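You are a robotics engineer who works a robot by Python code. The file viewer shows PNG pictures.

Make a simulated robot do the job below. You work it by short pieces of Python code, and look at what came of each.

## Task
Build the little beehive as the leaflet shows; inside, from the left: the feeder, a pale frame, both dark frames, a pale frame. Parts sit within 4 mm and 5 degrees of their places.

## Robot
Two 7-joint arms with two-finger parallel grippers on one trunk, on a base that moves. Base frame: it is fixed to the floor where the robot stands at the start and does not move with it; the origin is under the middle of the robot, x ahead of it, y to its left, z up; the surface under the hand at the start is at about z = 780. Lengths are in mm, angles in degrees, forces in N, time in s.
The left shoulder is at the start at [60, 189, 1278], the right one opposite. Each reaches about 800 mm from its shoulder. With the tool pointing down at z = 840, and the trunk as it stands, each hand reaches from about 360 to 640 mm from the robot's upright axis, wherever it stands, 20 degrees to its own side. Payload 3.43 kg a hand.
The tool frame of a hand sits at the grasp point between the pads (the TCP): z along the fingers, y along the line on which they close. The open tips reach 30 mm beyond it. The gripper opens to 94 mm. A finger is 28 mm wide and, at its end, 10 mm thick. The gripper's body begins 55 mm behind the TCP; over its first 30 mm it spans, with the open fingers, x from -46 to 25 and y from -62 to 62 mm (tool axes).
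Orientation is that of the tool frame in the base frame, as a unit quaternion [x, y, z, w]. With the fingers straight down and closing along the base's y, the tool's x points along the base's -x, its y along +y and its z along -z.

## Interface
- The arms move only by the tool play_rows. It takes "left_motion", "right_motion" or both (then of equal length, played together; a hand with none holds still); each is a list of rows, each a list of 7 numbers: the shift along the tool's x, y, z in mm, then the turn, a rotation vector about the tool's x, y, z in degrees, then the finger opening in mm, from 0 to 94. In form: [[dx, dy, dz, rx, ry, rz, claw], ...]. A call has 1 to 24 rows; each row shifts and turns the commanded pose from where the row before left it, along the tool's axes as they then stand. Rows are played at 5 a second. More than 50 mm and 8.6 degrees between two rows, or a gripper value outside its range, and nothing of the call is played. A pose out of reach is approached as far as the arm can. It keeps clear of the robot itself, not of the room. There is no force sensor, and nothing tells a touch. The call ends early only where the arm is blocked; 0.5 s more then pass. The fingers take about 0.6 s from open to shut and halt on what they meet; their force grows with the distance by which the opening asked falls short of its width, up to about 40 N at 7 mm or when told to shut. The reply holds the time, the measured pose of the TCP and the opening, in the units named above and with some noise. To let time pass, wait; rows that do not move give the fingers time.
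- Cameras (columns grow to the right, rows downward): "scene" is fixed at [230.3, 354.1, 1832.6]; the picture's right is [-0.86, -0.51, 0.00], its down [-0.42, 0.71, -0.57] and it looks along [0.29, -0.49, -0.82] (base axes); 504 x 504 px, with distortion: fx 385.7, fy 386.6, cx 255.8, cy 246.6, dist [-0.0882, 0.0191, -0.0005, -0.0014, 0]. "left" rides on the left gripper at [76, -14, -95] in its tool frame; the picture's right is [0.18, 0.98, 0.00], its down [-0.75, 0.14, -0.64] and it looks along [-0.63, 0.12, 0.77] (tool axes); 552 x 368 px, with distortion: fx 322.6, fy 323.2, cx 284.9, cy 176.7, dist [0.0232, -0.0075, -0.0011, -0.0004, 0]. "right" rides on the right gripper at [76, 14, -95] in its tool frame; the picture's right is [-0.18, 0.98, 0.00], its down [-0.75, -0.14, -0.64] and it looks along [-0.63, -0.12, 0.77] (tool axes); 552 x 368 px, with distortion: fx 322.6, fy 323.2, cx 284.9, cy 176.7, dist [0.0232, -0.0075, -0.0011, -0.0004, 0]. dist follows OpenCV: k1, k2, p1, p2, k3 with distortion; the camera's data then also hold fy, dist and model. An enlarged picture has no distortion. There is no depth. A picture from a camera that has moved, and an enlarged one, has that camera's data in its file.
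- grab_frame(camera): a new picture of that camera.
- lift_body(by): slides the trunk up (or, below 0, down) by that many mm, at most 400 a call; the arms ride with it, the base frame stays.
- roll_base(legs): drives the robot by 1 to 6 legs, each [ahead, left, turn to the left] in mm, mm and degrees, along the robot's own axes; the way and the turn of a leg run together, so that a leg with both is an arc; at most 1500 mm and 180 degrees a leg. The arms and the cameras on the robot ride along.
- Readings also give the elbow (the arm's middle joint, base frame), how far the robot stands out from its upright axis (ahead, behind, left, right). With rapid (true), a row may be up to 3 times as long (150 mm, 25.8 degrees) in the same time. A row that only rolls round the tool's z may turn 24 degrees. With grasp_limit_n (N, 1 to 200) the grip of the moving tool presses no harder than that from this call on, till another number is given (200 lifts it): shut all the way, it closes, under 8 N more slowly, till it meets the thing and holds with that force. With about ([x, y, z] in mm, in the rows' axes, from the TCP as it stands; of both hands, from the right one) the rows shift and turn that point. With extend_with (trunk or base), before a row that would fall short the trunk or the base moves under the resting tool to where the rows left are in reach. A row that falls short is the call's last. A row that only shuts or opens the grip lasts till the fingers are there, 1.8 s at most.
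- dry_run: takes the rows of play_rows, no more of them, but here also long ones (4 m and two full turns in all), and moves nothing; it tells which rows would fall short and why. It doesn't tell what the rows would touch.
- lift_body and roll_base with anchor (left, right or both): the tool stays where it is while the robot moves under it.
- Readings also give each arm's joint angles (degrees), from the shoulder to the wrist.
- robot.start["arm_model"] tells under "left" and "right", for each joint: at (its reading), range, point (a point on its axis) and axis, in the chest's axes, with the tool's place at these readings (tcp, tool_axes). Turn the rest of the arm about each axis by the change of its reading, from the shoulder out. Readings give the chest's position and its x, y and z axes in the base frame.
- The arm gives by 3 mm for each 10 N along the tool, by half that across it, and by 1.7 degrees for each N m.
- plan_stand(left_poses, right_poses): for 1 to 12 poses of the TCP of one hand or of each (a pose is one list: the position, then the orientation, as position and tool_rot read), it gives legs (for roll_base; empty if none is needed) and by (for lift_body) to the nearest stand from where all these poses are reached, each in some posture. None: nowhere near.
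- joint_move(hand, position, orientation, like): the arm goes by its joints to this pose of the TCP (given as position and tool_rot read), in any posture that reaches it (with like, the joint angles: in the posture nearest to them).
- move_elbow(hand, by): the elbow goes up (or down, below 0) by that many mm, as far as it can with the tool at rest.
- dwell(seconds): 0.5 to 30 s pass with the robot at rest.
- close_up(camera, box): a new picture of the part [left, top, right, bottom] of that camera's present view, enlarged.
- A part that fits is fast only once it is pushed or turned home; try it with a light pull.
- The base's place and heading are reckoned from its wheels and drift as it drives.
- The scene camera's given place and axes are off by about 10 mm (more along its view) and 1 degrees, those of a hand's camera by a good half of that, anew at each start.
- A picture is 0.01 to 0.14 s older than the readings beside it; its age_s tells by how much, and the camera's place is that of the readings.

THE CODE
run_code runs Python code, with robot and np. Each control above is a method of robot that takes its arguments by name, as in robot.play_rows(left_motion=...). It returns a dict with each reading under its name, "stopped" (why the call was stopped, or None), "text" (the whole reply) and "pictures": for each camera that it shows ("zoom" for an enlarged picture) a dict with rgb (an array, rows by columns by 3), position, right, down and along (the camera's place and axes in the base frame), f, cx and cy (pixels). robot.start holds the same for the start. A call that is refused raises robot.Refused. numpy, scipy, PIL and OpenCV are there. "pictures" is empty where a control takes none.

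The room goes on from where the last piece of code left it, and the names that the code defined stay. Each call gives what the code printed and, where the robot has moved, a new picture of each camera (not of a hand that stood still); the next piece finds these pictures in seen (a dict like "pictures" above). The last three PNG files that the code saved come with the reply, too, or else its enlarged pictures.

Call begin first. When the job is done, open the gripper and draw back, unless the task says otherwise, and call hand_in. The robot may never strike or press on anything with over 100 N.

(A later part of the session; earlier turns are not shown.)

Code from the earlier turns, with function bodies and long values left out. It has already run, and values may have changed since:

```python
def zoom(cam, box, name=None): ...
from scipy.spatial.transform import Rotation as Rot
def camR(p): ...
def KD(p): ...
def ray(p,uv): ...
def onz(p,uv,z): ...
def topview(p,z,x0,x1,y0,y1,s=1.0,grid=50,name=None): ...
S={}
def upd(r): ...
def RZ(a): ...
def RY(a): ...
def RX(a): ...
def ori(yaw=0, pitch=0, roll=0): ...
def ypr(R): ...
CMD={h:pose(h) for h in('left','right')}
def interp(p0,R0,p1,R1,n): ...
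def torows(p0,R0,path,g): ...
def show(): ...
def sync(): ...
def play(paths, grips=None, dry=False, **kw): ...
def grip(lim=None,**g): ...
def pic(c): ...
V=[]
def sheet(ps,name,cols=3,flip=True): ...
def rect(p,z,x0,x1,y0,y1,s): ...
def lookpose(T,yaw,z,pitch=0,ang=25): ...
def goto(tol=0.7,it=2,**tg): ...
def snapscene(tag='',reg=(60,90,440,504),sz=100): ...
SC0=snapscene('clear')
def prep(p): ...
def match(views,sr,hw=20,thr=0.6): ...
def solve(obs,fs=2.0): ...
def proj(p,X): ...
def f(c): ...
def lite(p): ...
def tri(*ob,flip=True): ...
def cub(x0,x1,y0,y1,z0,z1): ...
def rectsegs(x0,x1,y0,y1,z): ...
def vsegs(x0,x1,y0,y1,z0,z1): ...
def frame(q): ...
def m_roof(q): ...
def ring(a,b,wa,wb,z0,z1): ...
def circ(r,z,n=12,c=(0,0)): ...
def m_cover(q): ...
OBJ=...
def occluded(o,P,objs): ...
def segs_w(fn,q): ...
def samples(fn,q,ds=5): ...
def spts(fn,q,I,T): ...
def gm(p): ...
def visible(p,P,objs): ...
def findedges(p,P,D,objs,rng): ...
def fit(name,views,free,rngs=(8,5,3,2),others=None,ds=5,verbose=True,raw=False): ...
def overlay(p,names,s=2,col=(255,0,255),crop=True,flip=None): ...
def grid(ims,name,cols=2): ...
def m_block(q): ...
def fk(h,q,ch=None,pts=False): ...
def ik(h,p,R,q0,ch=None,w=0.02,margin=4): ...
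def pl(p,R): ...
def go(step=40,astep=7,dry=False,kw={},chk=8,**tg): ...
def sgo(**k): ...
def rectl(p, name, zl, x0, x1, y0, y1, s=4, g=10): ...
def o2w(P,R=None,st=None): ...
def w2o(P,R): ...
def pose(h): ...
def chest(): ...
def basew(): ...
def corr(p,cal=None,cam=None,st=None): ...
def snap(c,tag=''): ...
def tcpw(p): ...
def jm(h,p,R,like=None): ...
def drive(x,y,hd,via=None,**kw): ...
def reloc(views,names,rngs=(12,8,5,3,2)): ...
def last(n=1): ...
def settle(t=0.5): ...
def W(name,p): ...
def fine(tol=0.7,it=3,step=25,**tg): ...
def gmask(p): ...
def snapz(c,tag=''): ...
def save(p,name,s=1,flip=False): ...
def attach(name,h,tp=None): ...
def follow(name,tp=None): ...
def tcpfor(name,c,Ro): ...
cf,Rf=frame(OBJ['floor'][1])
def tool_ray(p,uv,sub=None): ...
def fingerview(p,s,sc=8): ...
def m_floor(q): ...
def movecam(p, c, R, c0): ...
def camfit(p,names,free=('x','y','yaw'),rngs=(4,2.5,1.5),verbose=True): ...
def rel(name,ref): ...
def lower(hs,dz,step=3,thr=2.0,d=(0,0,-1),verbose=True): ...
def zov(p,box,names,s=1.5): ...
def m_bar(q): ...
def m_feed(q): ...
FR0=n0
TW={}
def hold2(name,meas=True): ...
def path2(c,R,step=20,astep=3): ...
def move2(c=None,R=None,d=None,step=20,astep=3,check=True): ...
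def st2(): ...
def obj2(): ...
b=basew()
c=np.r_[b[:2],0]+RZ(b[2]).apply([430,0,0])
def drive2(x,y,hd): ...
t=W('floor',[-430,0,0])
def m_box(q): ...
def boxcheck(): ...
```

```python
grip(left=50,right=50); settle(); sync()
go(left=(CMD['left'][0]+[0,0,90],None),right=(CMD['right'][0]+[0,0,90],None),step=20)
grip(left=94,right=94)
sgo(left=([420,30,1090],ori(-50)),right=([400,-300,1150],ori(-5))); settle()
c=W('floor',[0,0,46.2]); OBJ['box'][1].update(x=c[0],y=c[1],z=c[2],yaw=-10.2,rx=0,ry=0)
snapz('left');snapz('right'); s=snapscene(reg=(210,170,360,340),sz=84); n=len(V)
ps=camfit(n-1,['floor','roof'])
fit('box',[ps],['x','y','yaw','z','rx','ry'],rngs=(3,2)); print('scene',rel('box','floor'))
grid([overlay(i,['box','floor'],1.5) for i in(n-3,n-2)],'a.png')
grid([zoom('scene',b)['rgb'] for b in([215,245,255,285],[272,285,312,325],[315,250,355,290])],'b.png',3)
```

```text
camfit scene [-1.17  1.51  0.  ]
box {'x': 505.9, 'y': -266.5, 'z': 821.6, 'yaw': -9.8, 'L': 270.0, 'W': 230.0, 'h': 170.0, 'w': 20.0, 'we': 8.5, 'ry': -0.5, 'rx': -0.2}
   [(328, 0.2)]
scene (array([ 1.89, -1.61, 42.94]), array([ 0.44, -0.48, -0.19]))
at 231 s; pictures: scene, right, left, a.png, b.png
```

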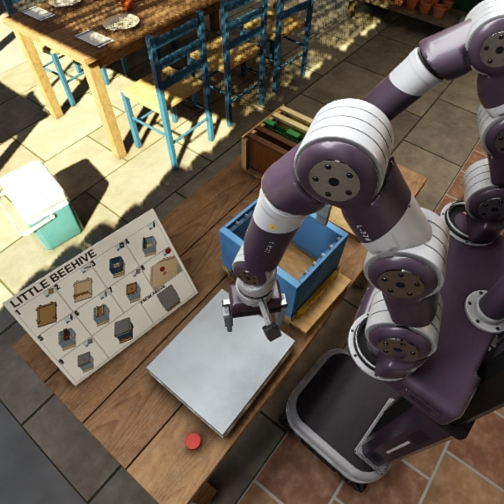

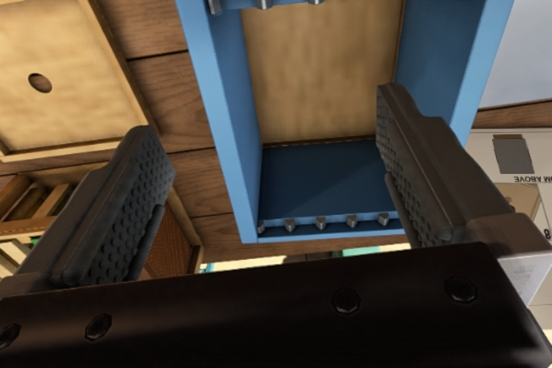

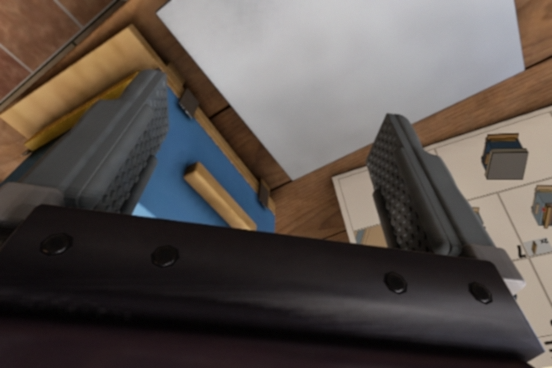

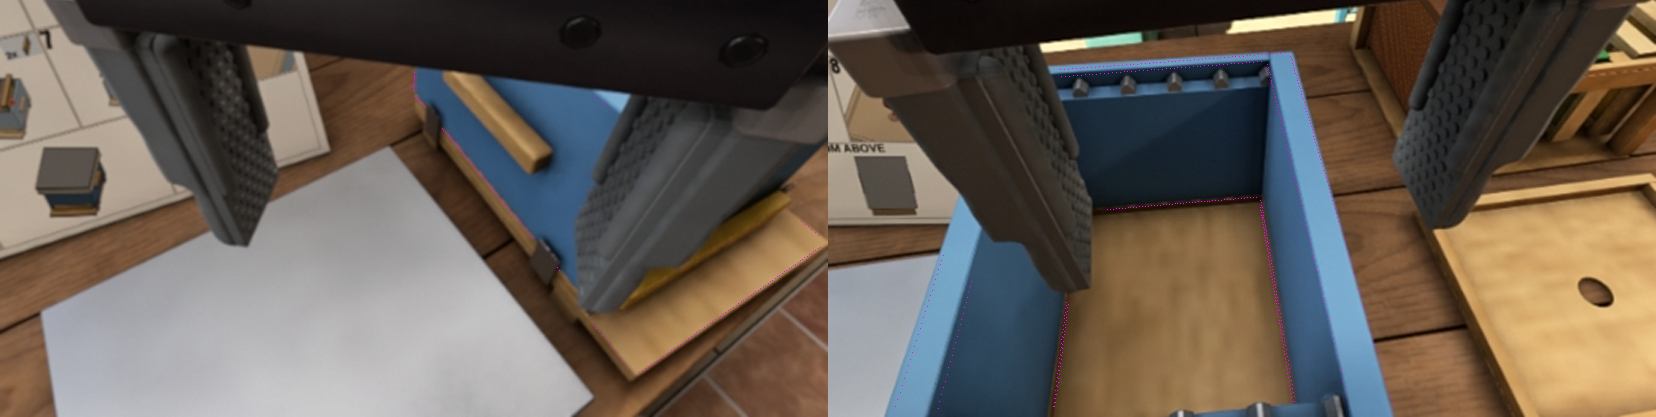

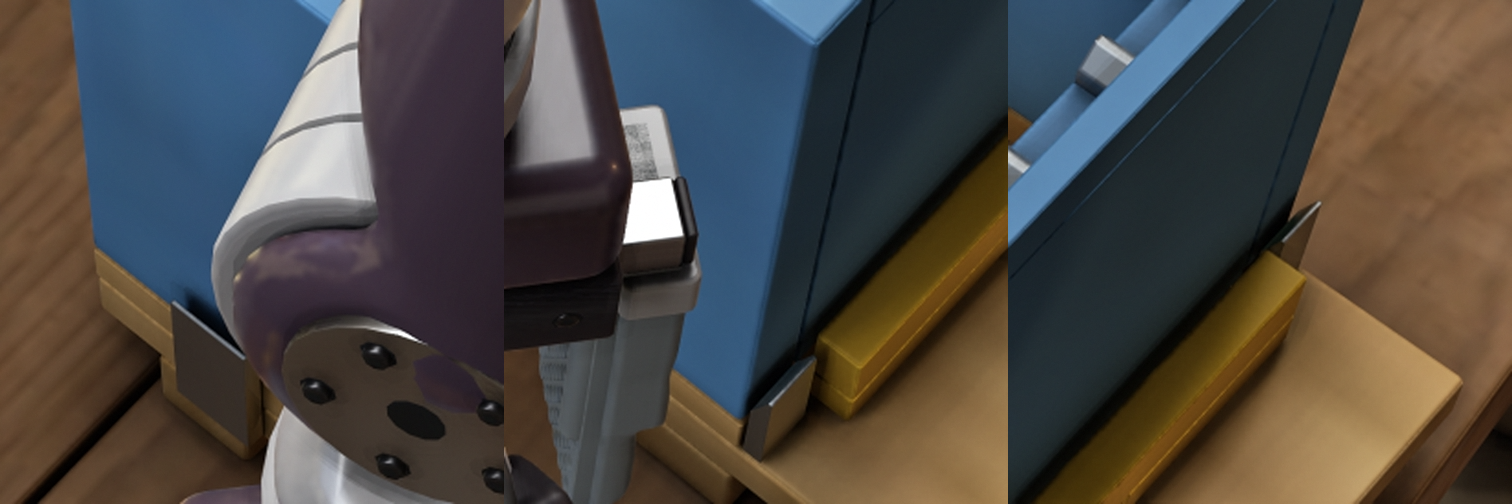

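```python
c=W('floor',[0.3,-0.2,46.2]); OBJ['box'][1].update(x=c[0],y=c[1],z=c[2],yaw=-10.1,rx=0,ry=0)
cen={'d1':(170,395),'d2':(302,402),'feed':(430,420),'p1':(560,432),'p2':(688,448)}
sc=corr(SC0)
for k,(u,v) in cen.items():
    P=onz(sc,proj(sc,[880-v/2.5,-540-u/2.5,945]),941)[0]
    OBJ[k]=(m_feed if k=='feed' else m_bar,dict(x=P[0],y=P[1],z=941.,yaw=-6.3,L=248,W=22,t=12,e=40,m=25))
vs=[FR0-1,FR0+4,FR0+5,FR0+6,28]
for k in cen:
    fit(k,vs,['x','y','z','yaw'],rngs=(6,4,3),ds=3,verbose=False)
    fit(k,vs,['x','y','z','yaw','L','W']+(['e','m'] if k=='feed' else []),rngs=(3,2,1.5),ds=3)
grid([overlay(i,list(cen),1.5) for i in vs[:4]],'a.png')
print(rel('box','floor'))
```

```text
d1 {'x': 725.6, 'y': -611.3, 'z': 943.4, 'yaw': -6.4, 'L': 249.6, 'W': 23.8, 't': 12.0, 'e': 40.0, 'm': 25.0}
   [(159, 0.2), (103, 1.0), (44, 0.7), (29, 0.5), (176, 0.2)]
d2 {'x': 720.0, 'y': -663.0, 'z': 943.3, 'yaw': -6.3, 'L': 250.0, 'W': 23.8, 't': 12.0, 'e': 40.0, 'm': 25.0}
   [(90, 0.1), (38, 1.4), (153, 0.4), (143, 0.6), (176, 0.1)]
feed {'x': 714.3, 'y': -714.5, 'z': 943.0, 'yaw': -6.4, 'L': 249.9, 'W': 24.2, 't': 12.0, 'e': 40.3, 'm': 25.5}
   [(49, 0.1), (68, 1.1), (96, 0.4), (93, 0.4), (120, 0.3)]
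p1 {'x': 708.5, 'y': -766.3, 'z': 942.7, 'yaw': -6.4, 'L': 250.1, 'W': 24.0, 't': 12.0, 'e': 40.0, 'm': 25.0}
   [(40, 0.3), (141, 1.0), (154, 0.2), (146, 0.3), (178, 0.3)]
p2 {'x': 703.0, 'y': -818.1, 'z': 942.4, 'yaw': -6.6, 'L': 250.0, 'W': 24.1, 't': 12.0, 'e': 40.0, 'm': 25.0}
   [(21, 0.6), (84, 0.8), (98, 0.2), (100, 0.2), (178, 0.2)]
(array([ 0.3, -0.2, 46.2]), array([0.1, 0. , 0. ]))
at 231 s; pictures: a.png
```

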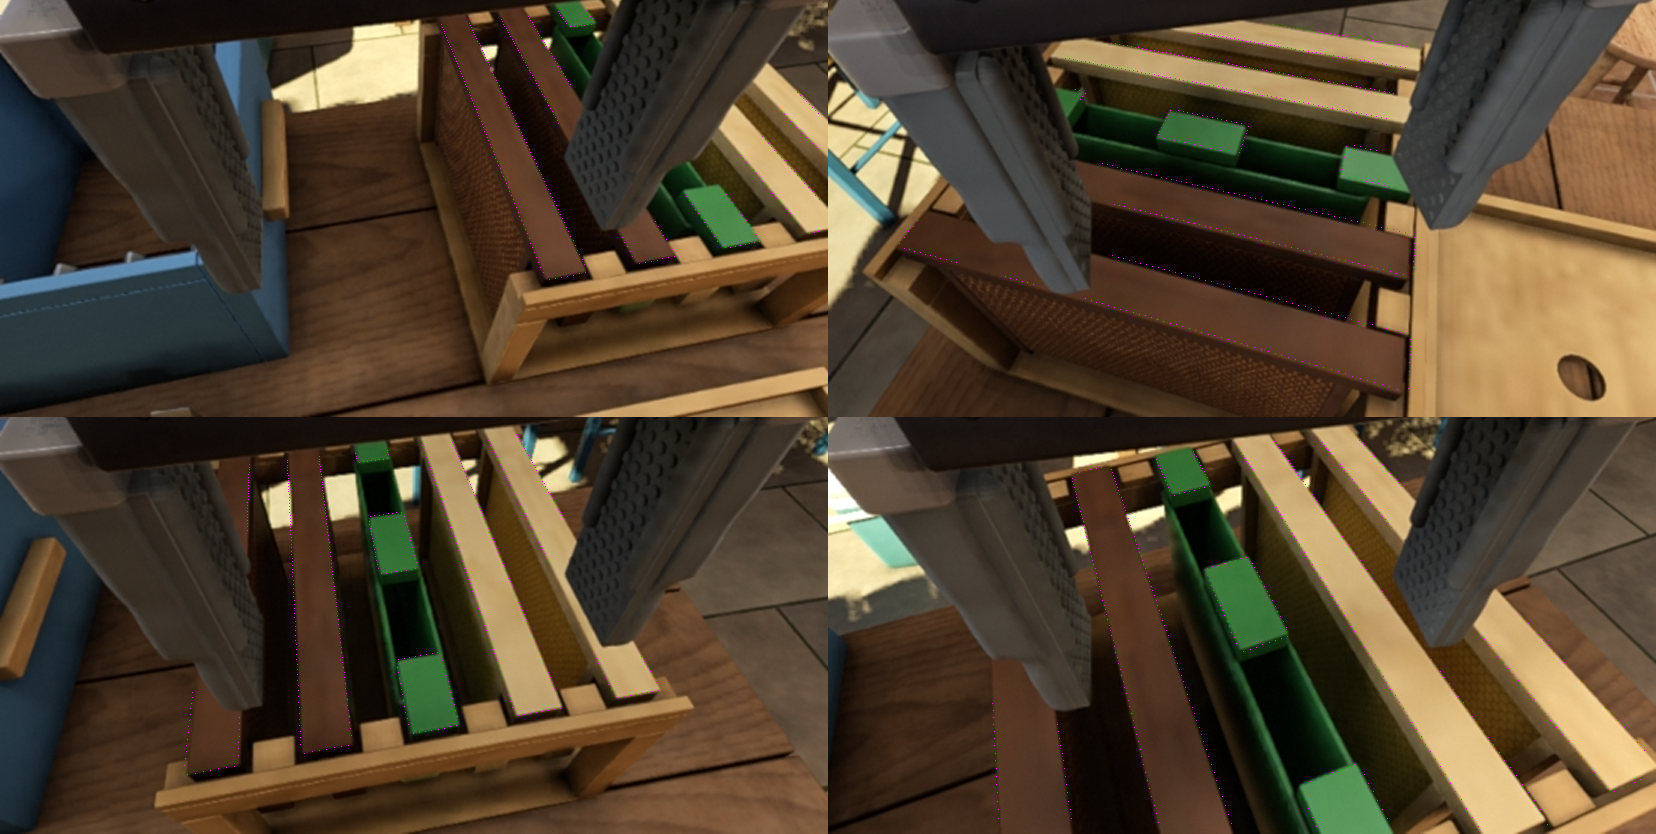

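```python
for k in cen: OBJ[k][1].update(L=250,W=24)
def chat(x,y,hd,z): return np.array([x,y,z],float),RZ(hd).as_matrix()
def reach(h,p,R,ch,q0=None):
    rel_=ch[1].T@(np.array(p)-ch[0]); sy=189 if h=='left' else -189
    a=np.degrees(np.arctan2(rel_[1]-sy,rel_[0]-60)); yaw=ypr(Rot.from_matrix(ch[1]).inv()*R)[0]
    q0=[a,50,5,95,0,25,yaw-a] if h=='left' else [-a,50,5,95,0,25,yaw-a] 
    if h=='right': q0[6]=yaw-a
    return ik(h,np.array(p,float),R,q0,ch,margin=5)
print(S['right_joint angles'],reach('right',*pose('right'),chest()))
print(S['left_joint angles'],reach('left',*pose('left'),chest()))
lowp=[(W('p2',[0,0,14]),ori(-6.4)),(W('d1',[0,0,14]),ori(-6.4)),(W('box',[0,72,180]),ori(-10)),(W('box',[0,-72,180]),ori(-10))]
hip=[(W('p2',[0,0,180]),ori(-6.4)),(W('box',[0,72,350]),ori(-10)),(W('box',[0,-72,350]),ori(-10))]
for bx,by,hd in[(200,-420,-10),(200,-460,-10),(220,-450,0),(210,-500,10),(230,-520,20)]:
  for z in(1330,1380,1415):
    ch=chat(bx,by,hd,z); print(bx,by,hd,z,[reach('right',*t,ch)[1] for t in lowp+hip])
```

```text
[-26.6, 16.4, 3.6, 128.1, -0.5, 31.4, 21.9] (array([-26.2,  16.3,   4.3, 127.8,  -0.3,  31.2,  21.2]), 0.0)
[20.0, 17.1, 11.3, 138.4, -0.1, 12.8, -59.5] (array([ 19.6,  17. ,  11.6, 138.1,  -0.5,  12.8, -58.7]), 0.0)
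200 -420 -10 1330 [0.0, 0.0, 0.0, 0.1, 0.8, 8.6, 0.0]
200 -420 -10 1380 [0.0, 0.0, 0.0, 0.1, 0.0, 0.0, 0.0]
200 -420 -10 1415 [0.0, 0.0, 0.0, 0.1, 0.0, 0.0, 0.0]
200 -460 -10 1330 [0.0, 0.0, 0.0, 0.1, 0.0, 19.2, 0.0]
200 -460 -10 1380 [0.0, 0.0, 0.0, 0.1, 0.0, 10.3, 0.0]
200 -460 -10 1415 [0.0, 0.0, 0.1, 0.1, 0.0, 5.3, 0.0]
220 -450 0 1330 [0.0, 0.0, 0.0, 0.1, 0.0, 5.9, 0.0]
220 -450 0 1380 [0.0, 0.0, 0.0, 0.1, 0.0, 0.0, 0.0]
220 -450 0 1415 [0.0, 0.0, 0.0, 0.2, 0.0, 0.0, 0.1]
210 -500 10 1330 [0.0, 0.0, 0.0, 0.1, 0.0, 13.3, 0.0]
210 -500 10 1380 [0.0, 0.0, 0.0, 0.1, 0.0, 3.9, 0.0]
210 -500 10 1415 [0.0, 0.0, 0.0, 0.1, 0.0, 0.0, 0.1]
230 -520 20 1330 [0.0, 0.0, 0.0, 0.1, 0.0, 8.1, 0.0]
230 -520 20 1380 [0.0, 0.0, 0.0, 0.2, 0.0, 0.0, 0.1]
230 -520 20 1415 [0.0, 0.0, 0.0, 0.2, 0.0, 0.0, 0.1]
at 231 s; pictures: none, as the robot has not moved
```

```python
def lift(by,**kw):
    r=upd(robot.lift_body(by=float(by),**kw)); 
    if r['stopped']: print('STOPPED',r['stopped'])
    sync(); print('chest',S['chest position'],S['trunk travel left (down, up)'])
lift(1395-S['chest position'][2])
sgo(left=([330,290,1180],ori(-60)),right=([400,-420,1200],ori(-5)))
drive(210,-412,-6)
sgo(left=([450,60,1130],ori(-80)),right=([520,-560,1090],ori(75))); settle()
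snapz('left');snapz('right')
a=[zoom('right',[150,60,400,240])['rgb'][::-1,::-1]]
sgo(right=([560,-700,1100],ori(-6))); settle(); snapz('right')
reloc(last(3),['floor','roof','cover','box']+list(cen))
show()
grid([overlay(i,list(OBJ),1.5) for i in last(3)]+a,'a.png')
```

```text
chest [78.7, -190.9, 1396.4] [-970.0, 20.0]
base [ 211.37 -417.74   -6.09] [405.0, 262.0, 586.0, 258.0]
_all {'x': 546.0, 'y': -479.6, 'z': 0.0, 'yaw': -0.0}
   [(240, 0.3), (190, 0.7), (352, 0.3)]
OFF [ 0.9  -2.23  1.12] base [ 215.72 -419.8    -5.48]
left [ 446.6   61.1 1128.8] [-79.22  -0.09  -0.07] g 94.0 j [68.6, 37.0, 17.4, 114.2, -0.1, 11.3, -142.2] err [0. 0. 0.]
right [ 566.8 -697.8 1100.9] [-5.41  0.13 -0.22] g 93.6 j [10.2, 44.5, 12.3, 118.7, -2.7, 4.4, -7.6] err [0. 0. 0.]
t 244.7 base [206.6, -421.7, -6.6] chest [208.5, -418.5, 1400.6]
at 245 s; pictures: scene, right, left, a.png
```

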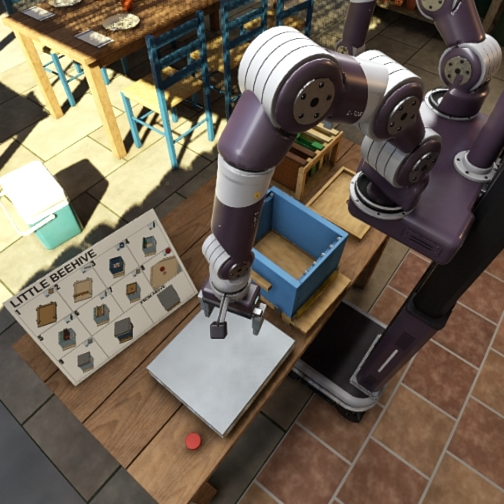

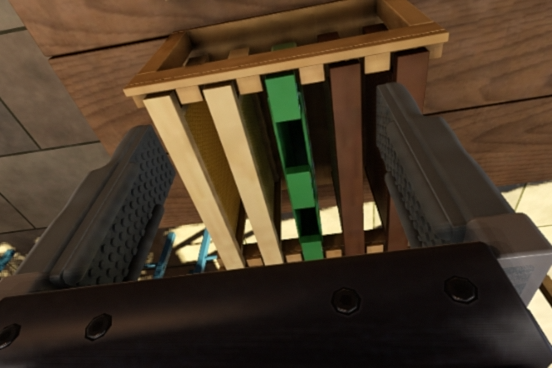

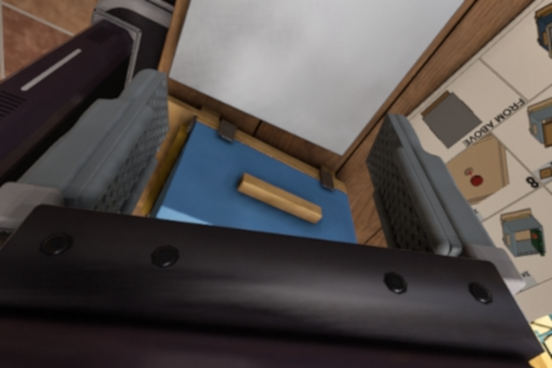

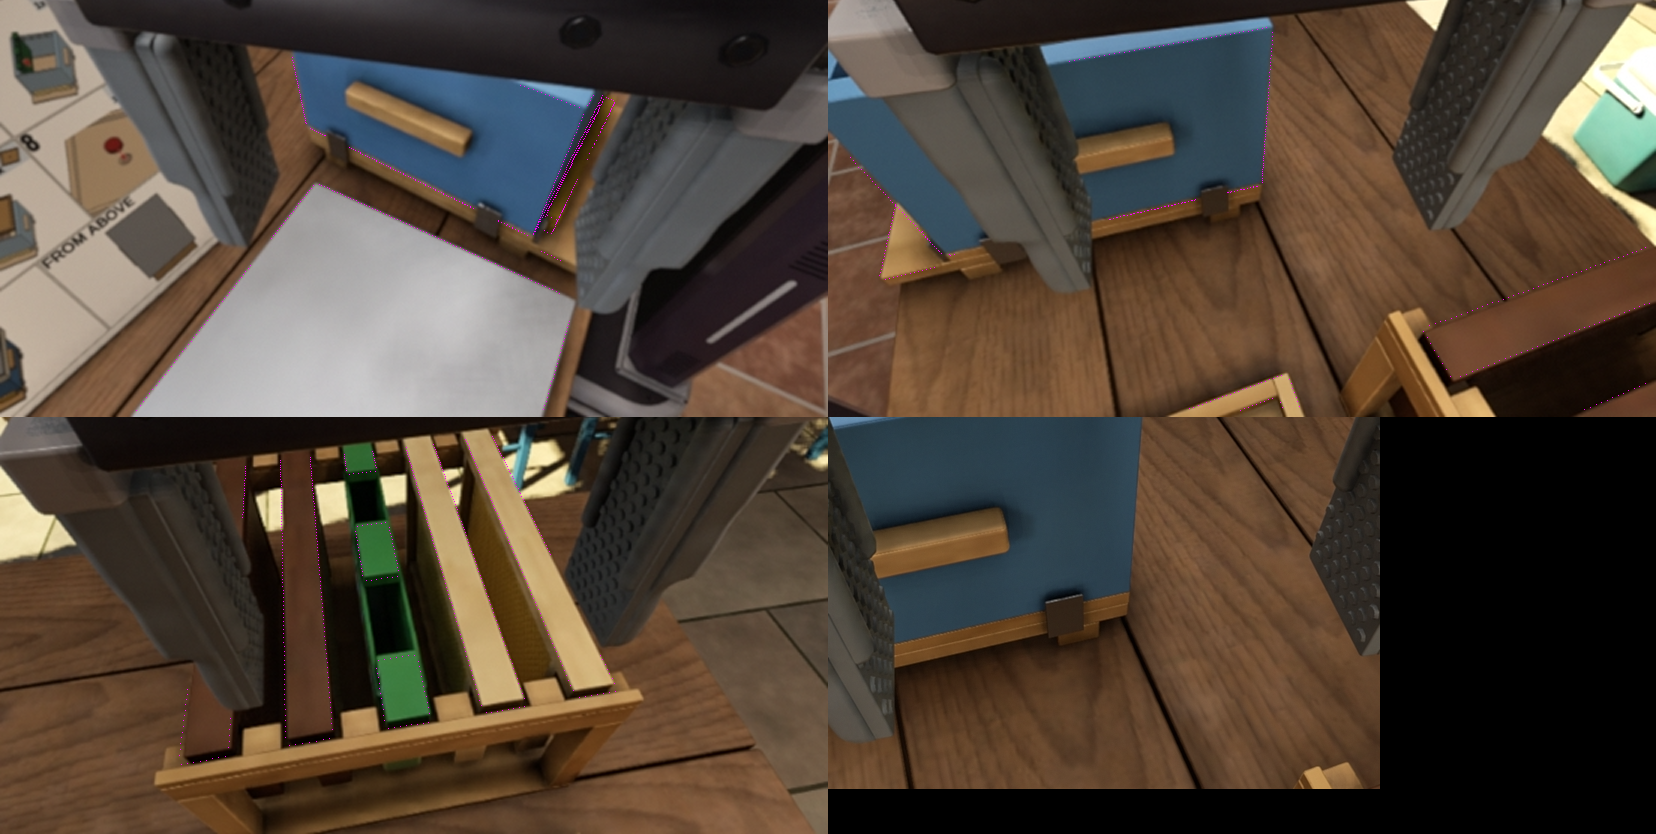

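```python
Rc=ori(-6.4)
sgo(right=(W('feed',[-40,0,75]),Rc)); grip(right=44); settle()
snapz('right'); i=len(V)-1
q0=dict(OBJ['feed'][1]); fit('feed',[i],['x','y','z','yaw'],rngs=(4,2.5,1.5),ds=3)
c,R=frame(OBJ['feed'][1])
Mfar=R*Rot.from_matrix(np.array([[0,0,-1],[0,1,0],[1,0,0]]))
Mleft=R*Rot.from_matrix(np.array([[0,1,0],[0,0,1],[1,0,0]]))
pf=corr(V[i]); OBJ['feed'][1].update(q0); 
ps_=camfit(FR0+4,['feed'],free=('x','y','z')); c0,_=frame(q0)
grid([rectl(pf,(c,Mfar),25,-35,10,-30,30,10,5),rectl(pf,(c,R),-14,-70,-20,-30,30,10,5),rectl(ps_,(c0,Mleft),12,-35,10,-60,60,8,5),overlay(i,['feed'],1.5)],'a.png')
```

```text
feed {'x': 709.4, 'y': -710.8, 'z': 949.2, 'yaw': -5.8, 'L': 250.0, 'W': 24.0, 't': 12.0, 'e': 40.3, 'm': 25.5}
   [(41, 0.1)]
camfit right [-1.83 -0.38  1.26]
at 247 s; pictures: scene, right, a.png
```

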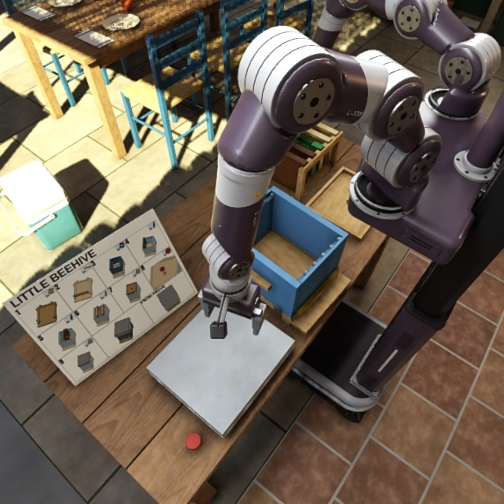

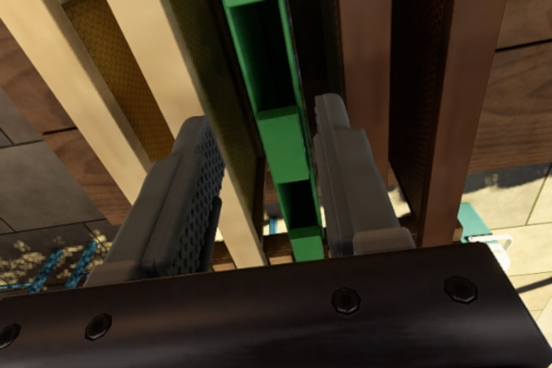

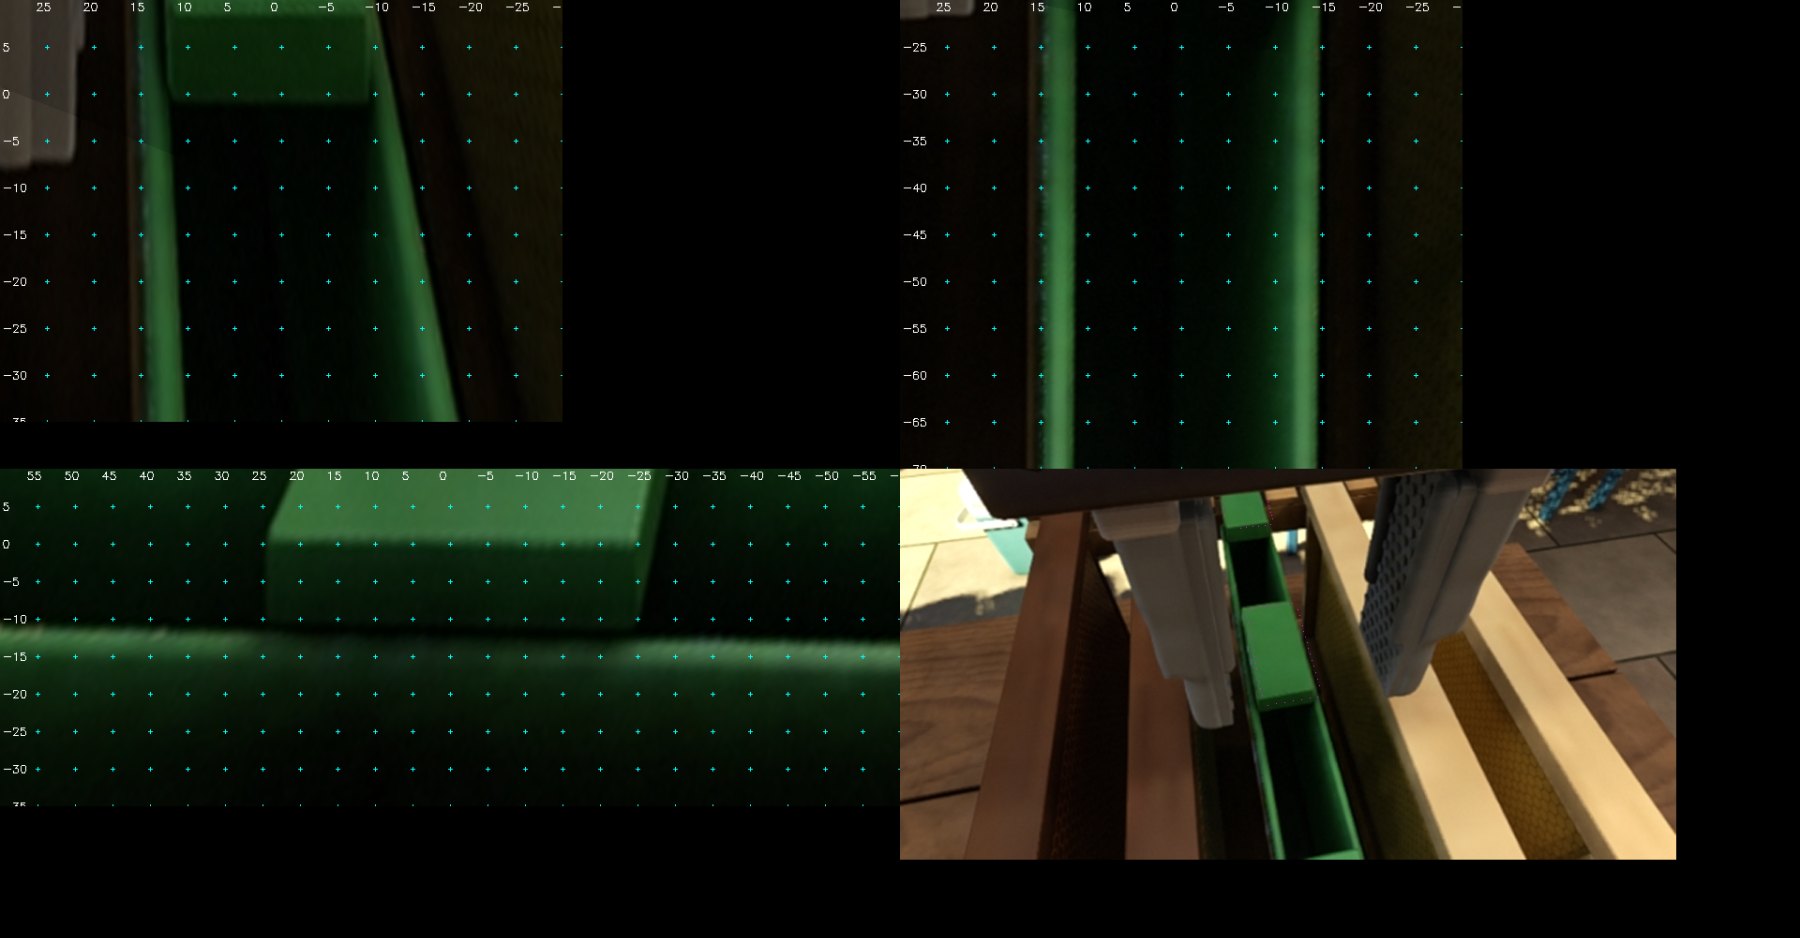

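```python
fit('feed',[i],['y'],rngs=(4,2.5,1.5),ds=3)
grip(right=0)
fine(right=(W('feed',[0,0,38]),Rc),it=1,step=15)
lower(['right'],12,1.5,thr=2.3)
print(pose('right')[0]-W('feed',[0,0,0]))
snapz('right')
sync(); go(right=(CMD['right'][0]+[0,0,12],None)); grip(right=40); settle(); snapz('right')
grid([overlay(i,['feed','d2','p1'],1.5) for i in last(2)],'a.png')
```

```text
feed {'x': 714.3, 'y': -712.2, 'z': 943.0, 'yaw': -6.4, 'L': 250.0, 'W': 24.0, 't': 12.0, 'e': 40.3, 'm': 25.5}
   [(35, 0.6)]
fine 0 {'right': (array([-2.17,  1.14, -1.34]), array([-0.12, -0.11,  0.07]))}
1.5 ('r', array([ 712.7, -709.9,  978.1]), array([ 0.6,  1.1, -0.1]), array([-0. , -0.1,  0. ]))
3.0 ('r', array([ 712.7, -709.9,  977.9]), array([0.6, 1.1, 1.2]), array([0., 0., 0.]))
4.5 ('r', array([ 711.5, -709.3,  975.4]), array([-0.6,  1.7,  0.2]), array([0., 0., 0.]))
6.0 ('r', array([ 711. , -709.1,  973.2]), array([-1.1,  1.9, -0.5]), array([0., 0., 0.]))
7.5 ('r', array([ 711.1, -709.1,  972.8]), array([-1. ,  1.9,  0.6]), array([-0. , -0.1,  0. ]))
9.0 ('r', array([ 710.9, -709.2,  972.7]), array([-1.2,  1.8,  2. ]), array([0., 0., 0.]))
10.5 ('r', array([ 711. , -709.3,  972.7]), array([-1.1,  1.7,  3.5]), array([ 0. ,  0.1, -0. ]))
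contact
[-3.31  2.82 29.66]
at 255 s; pictures: scene, right, a.png
```

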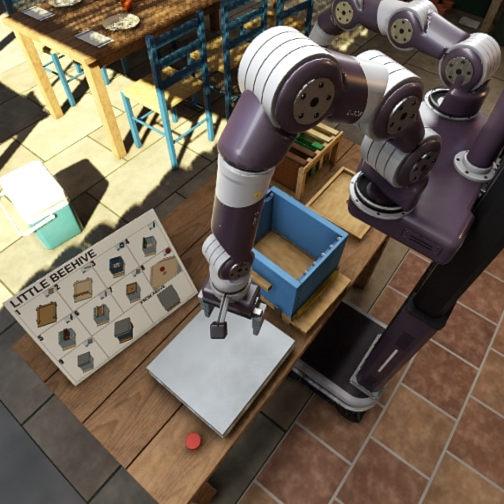

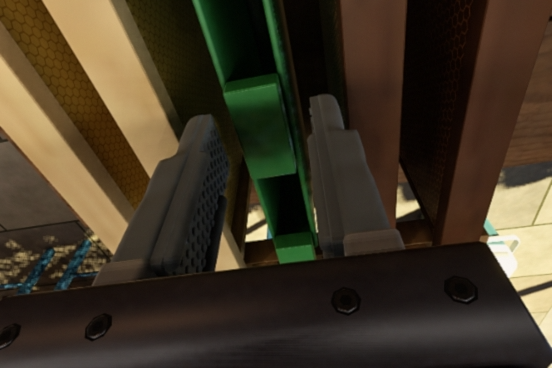

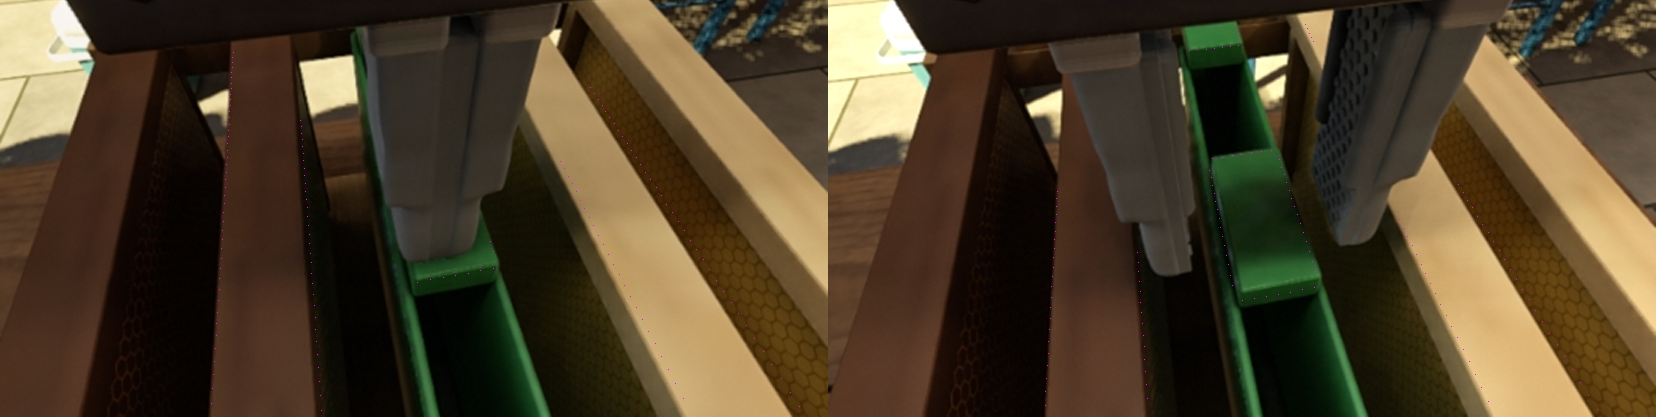

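```python
OBJ['feed'][1]['x']+=3
fit('feed',last(1),['x','y','yaw'],rngs=(2,1.5),ds=2)
Rc=ori(-6.4); Pg=W('feed',[0,0,29.7-11.0])
fine(right=(Pg,Rc),it=3,step=10,tol=1.0)
grip(right=0,lim=200); settle(); sync(); print(pose('right')[0]-Pg,S['right_grip_width'])
attach('feed','right')
zb=[170,20,370,260]
a=[zoom('right',zb)['rgb'][::-1,::-1]]
go(right=(CMD['right'][0]+[0,0,12],None),step=6); a.append(zoom('right',zb)['rgb'][::-1,::-1])
settle(4); a.append(zoom('right',zb)['rgb'][::-1,::-1]); show()
grid(a,'a.png',3)
```

```text
feed {'x': 715.3, 'y': -713.0, 'z': 943.0, 'yaw': -6.2, 'L': 250.0, 'W': 24.0, 't': 12.0, 'e': 40.3, 'm': 25.5}
   [(80, 0.3)]
fine 2 {'right': (array([ 1.76,  0.46, -0.04]), array([-0.33,  0.36,  0.07]))}
[1.95 0.77 0.16] 29.2
left [ 446.8   60.6 1128.6] [-79.22  -0.09  -0.07] g 94.0 j [68.8, 37.0, 17.4, 114.3, 0.1, 11.2, -142.5] err [ 0.  -0.2  0.1]
right [ 716.3 -711.6  974.1] [-6.33 -0.32 -0.37] g 29.2 j [6.9, 81.7, 2.3, 70.0, -0.7, 26.2, -5.6] err [-0.9  0.6  0.2]
t 264.5 base [206.6, -421.7, -6.6] chest [209.6, -418.1, 1401.3]
at 264 s; pictures: scene, right, a.png
```

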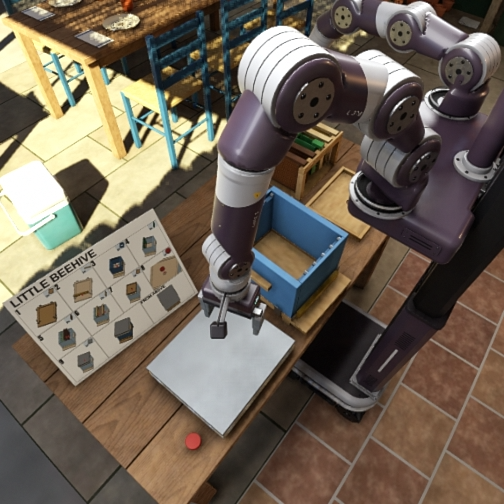

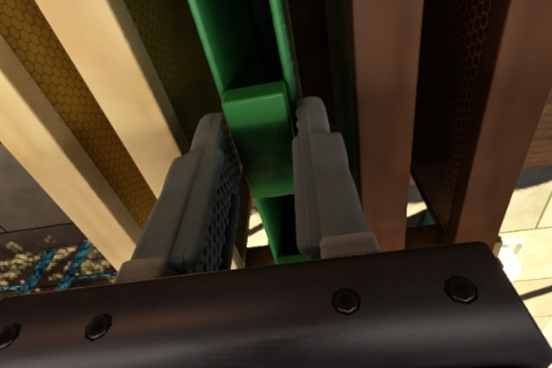

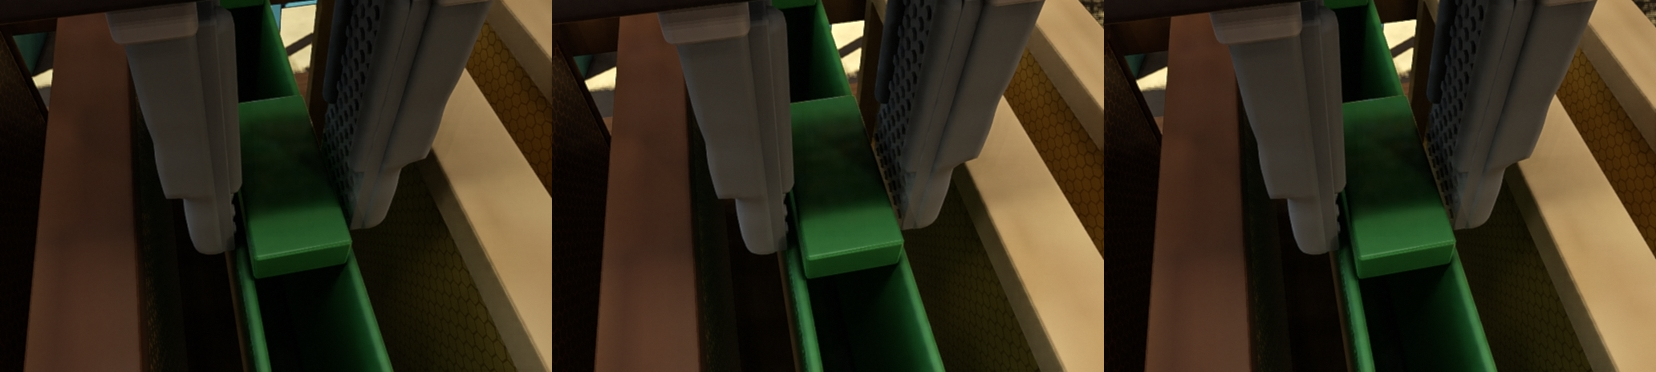

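```python
go(right=(CMD['right'][0]-[0,0,12],None),step=4); grip(right=38); settle(); sync()
Pg=W('feed',[0,0,29.7-27.5])
go(right=(Pg,Rc),step=6); settle(); print(pose('right')[0]-Pg)
grip(right=0,lim=200); settle(); sync(); print(pose('right')[0]-Pg,S['right_grip_width'])
attach('feed','right')
a=[zoom('right',zb)['rgb'][::-1,::-1]]
go(right=(CMD['right'][0]+[0,0,12],None),step=6); settle(1); a.append(zoom('right',zb)['rgb'][::-1,::-1])
sgo(right=(CMD['right'][0]+[0,0,165],None),step=15); a.append(zoom('right',zb)['rgb'][::-1,::-1]); show()
grid(a,'a.png',3); follow('feed'); save(zoom('scene',[250,60,370,180]),'b.png')
```

```text
[-0.61 -1.18  0.76]
[-1.1  -1.39  1.06] 29.2
left [ 446.6   60.7 1128.5] [-79.22  -0.09  -0.07] g 94.0 j [68.7, 37.0, 17.4, 114.2, 0.1, 11.2, -142.4] err [ 0.  -0.2  0. ]
right [ 714.6 -713.8 1123.4] [-6.44  0.1   0.24] g 29.2 j [7.3, 57.4, 3.1, 86.3, 0.8, 33.1, -7.1] err [0.4 0.6 0.1]
t 273.4 base [206.6, -421.7, -6.6] chest [209.2, -418.0, 1401.3]
at 273 s; pictures: scene, right, a.png, b.png
```

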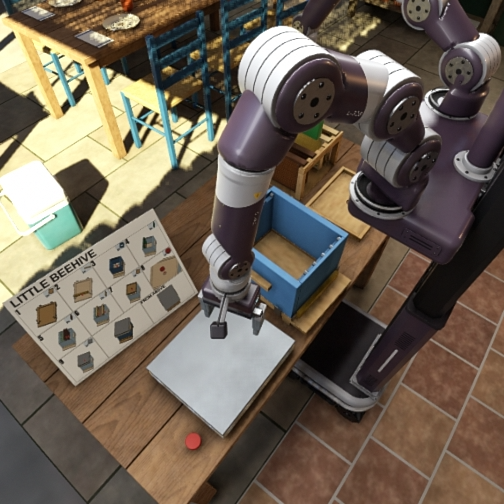

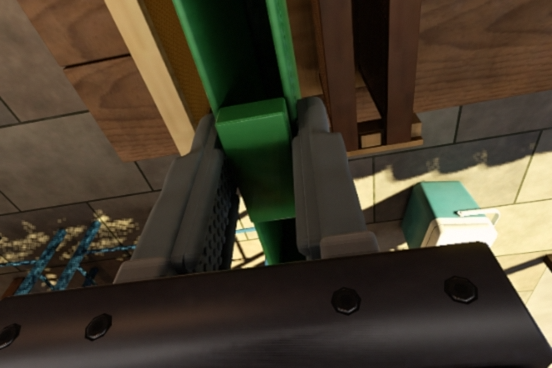

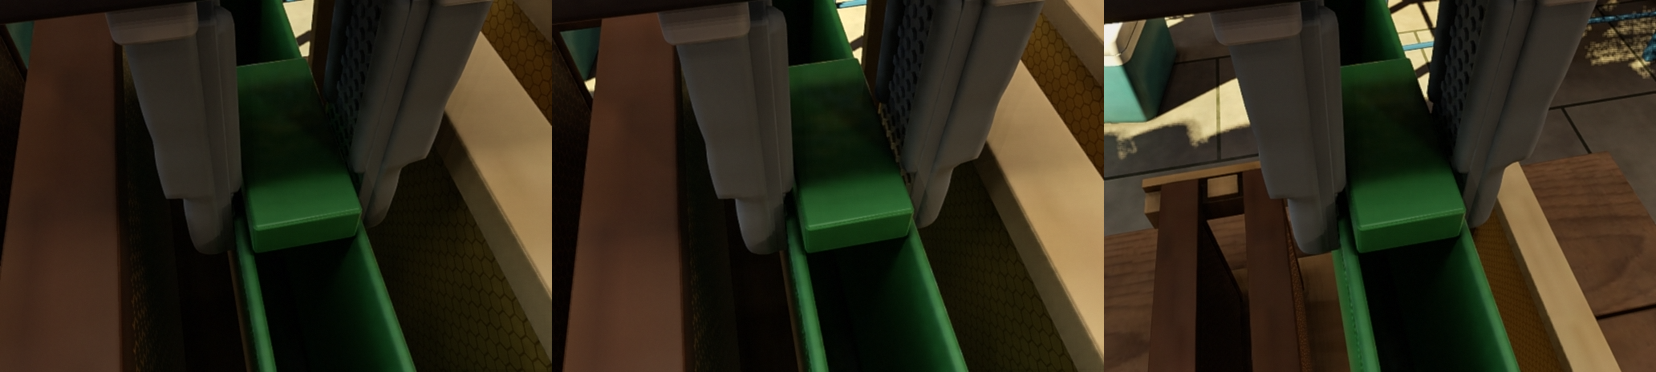

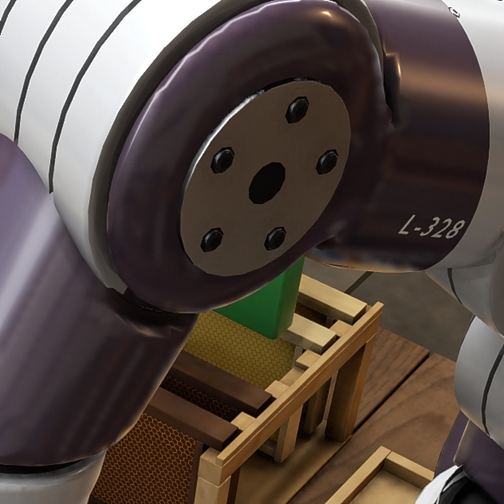

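```python
sgo(left=([330,120,1150],ori(10)))
sgo(left=([170,130,1150],ori(60)))
cb,Rbx=frame(OBJ['box'][1])
sgo(right=([660,-640,1185],None),step=20)
tp=tcpfor('feed',W('box',[0,36,170+170]),Rbx); print(tp[0],ypr(tp[1]))
sgo(right=([560,-480,1175],tp[1]),step=20); print(S['right_grip_width'])
sgo(right=tp,step=20); settle(); show()
follow('feed')
snapz('right'); s=snapscene(reg=(210,130,360,340),sz=84); n=len(V)
grid([overlay(n-2,['box','feed'],1.5),zov(corr(s),[210,130,360,300],['box','feed'],1.5)],'a.png')
```

```text
[ 509.65 -230.75 1168.14] [-10.2   -0.13   0.22]
29.2
left [ 170.7  133.1 1150.9] [59.53  0.34 -0.32] g 94.0 j [114.6, 39.1, 14.1, 103.8, 1.0, 22.9, -50.3] err [0.7 3.1 0.9]
right [ 512.1 -229.4 1166. ] [-10.24   0.22   0.14] g 29.2 j [-61.7, 48.8, 5.6, 89.6, 0.1, 35.7, 66.3] err [ 2.5  1.3 -2.1]
t 288.2 base [206.6, -421.7, -6.6] chest [206.8, -415.7, 1401.7]
at 288 s; pictures: scene, right, left, a.png
```

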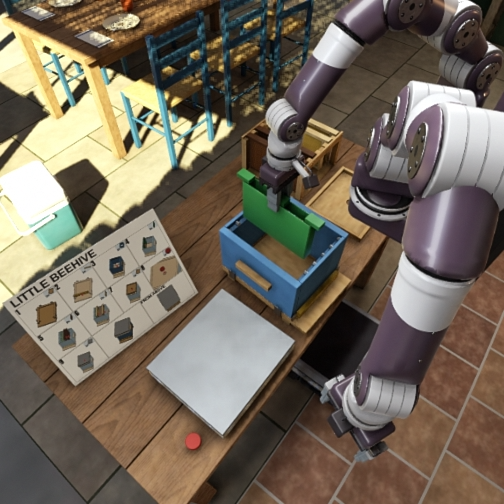

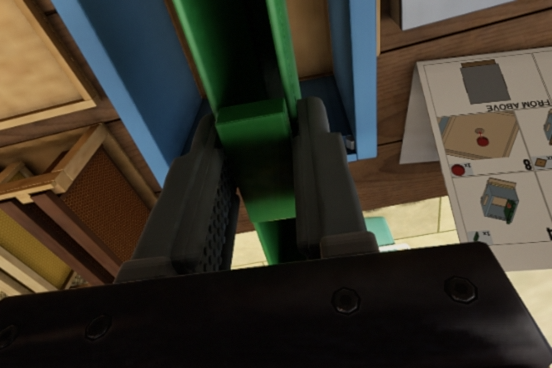

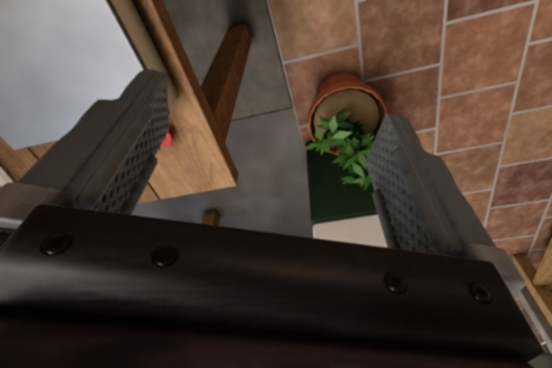

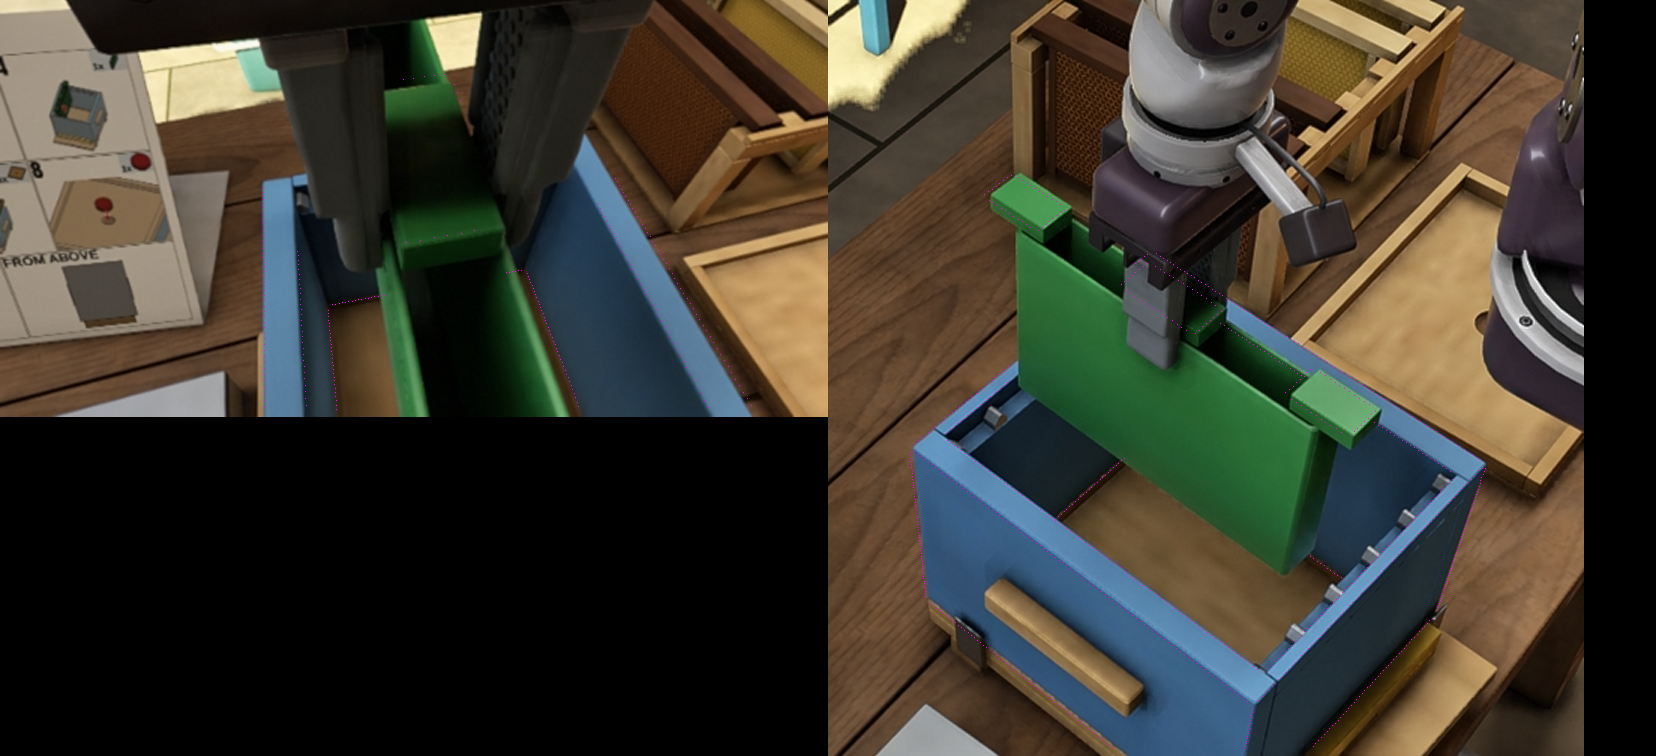

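```python
def framecheck(k,show_=True,zb=([222,205,262,245],[290,240,330,280])):
    follow(k); r0=rel(k,'box'); print('kin',*r0)
    snapz('right'); s=snapscene(reg=(210,170,360,330),sz=84); n=len(V)
    ps=camfit(n-1,['box'],free=('x','y','z','yaw')); pr=camfit(n-2,['box'],free=('x','y'))
    q0=dict(OBJ[k][1])
    fit(k,[pr],['y','yaw'] if k!='feed' else ['x','y'],rngs=(3,2,1.5),ds=3,verbose=False); print('hand',*rel(k,'box'))
    OBJ[k][1].update(q0); fit(k,[ps],['x','y','yaw'],rngs=(4,3,2,1.5),ds=3,verbose=False); print('scene',*rel(k,'box'))
    fit(k,[ps,pr],['x','y','z','yaw'],rngs=(3,2,1.5),ds=3,verbose=False); print('both',*rel(k,'box'))
    if show_:
        ims=[]
        for sx in(1,-1):
            u,v=proj(ps,W(k,[sx*118,0,-10]))[0]; ims.append(zov(ps,[int(u-18),int(v-18),int(u+18),int(v+18)],['box',k],1))
        grid(ims+[overlay(pr,['box',k],1.5)[:,150:654]],'a.png',3)
    return rel(k,'box')
sync(); tp=tcpfor('feed',W('box',[0,36,170+22]),Rbx)
go(right=(np.r_[tp[0][:2],1100],tp[1]),step=15)
fine(right=tp,it=1,step=15)
framecheck('feed')
```

```text
fine 0 {'right': (array([ 0.45, -1.54,  0.36]), array([0.13, 0.23, 0.07]))}
kin [  0.7   34.57 192.36] [0.07 0.25 0.09]
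camfit scene [1.33 3.57 3.21]
camfit right [-2.95  0.9   0.  ]
hand [ -4.1   34.3  192.36] [0.07 0.25 0.09]
scene [  0.74  33.75 192.36] [-0.7   0.25  0.09]
both [ -0.84  35.8  195.57] [-0.7   0.25  0.09]
at 292 s; pictures: scene, right, a.png
```

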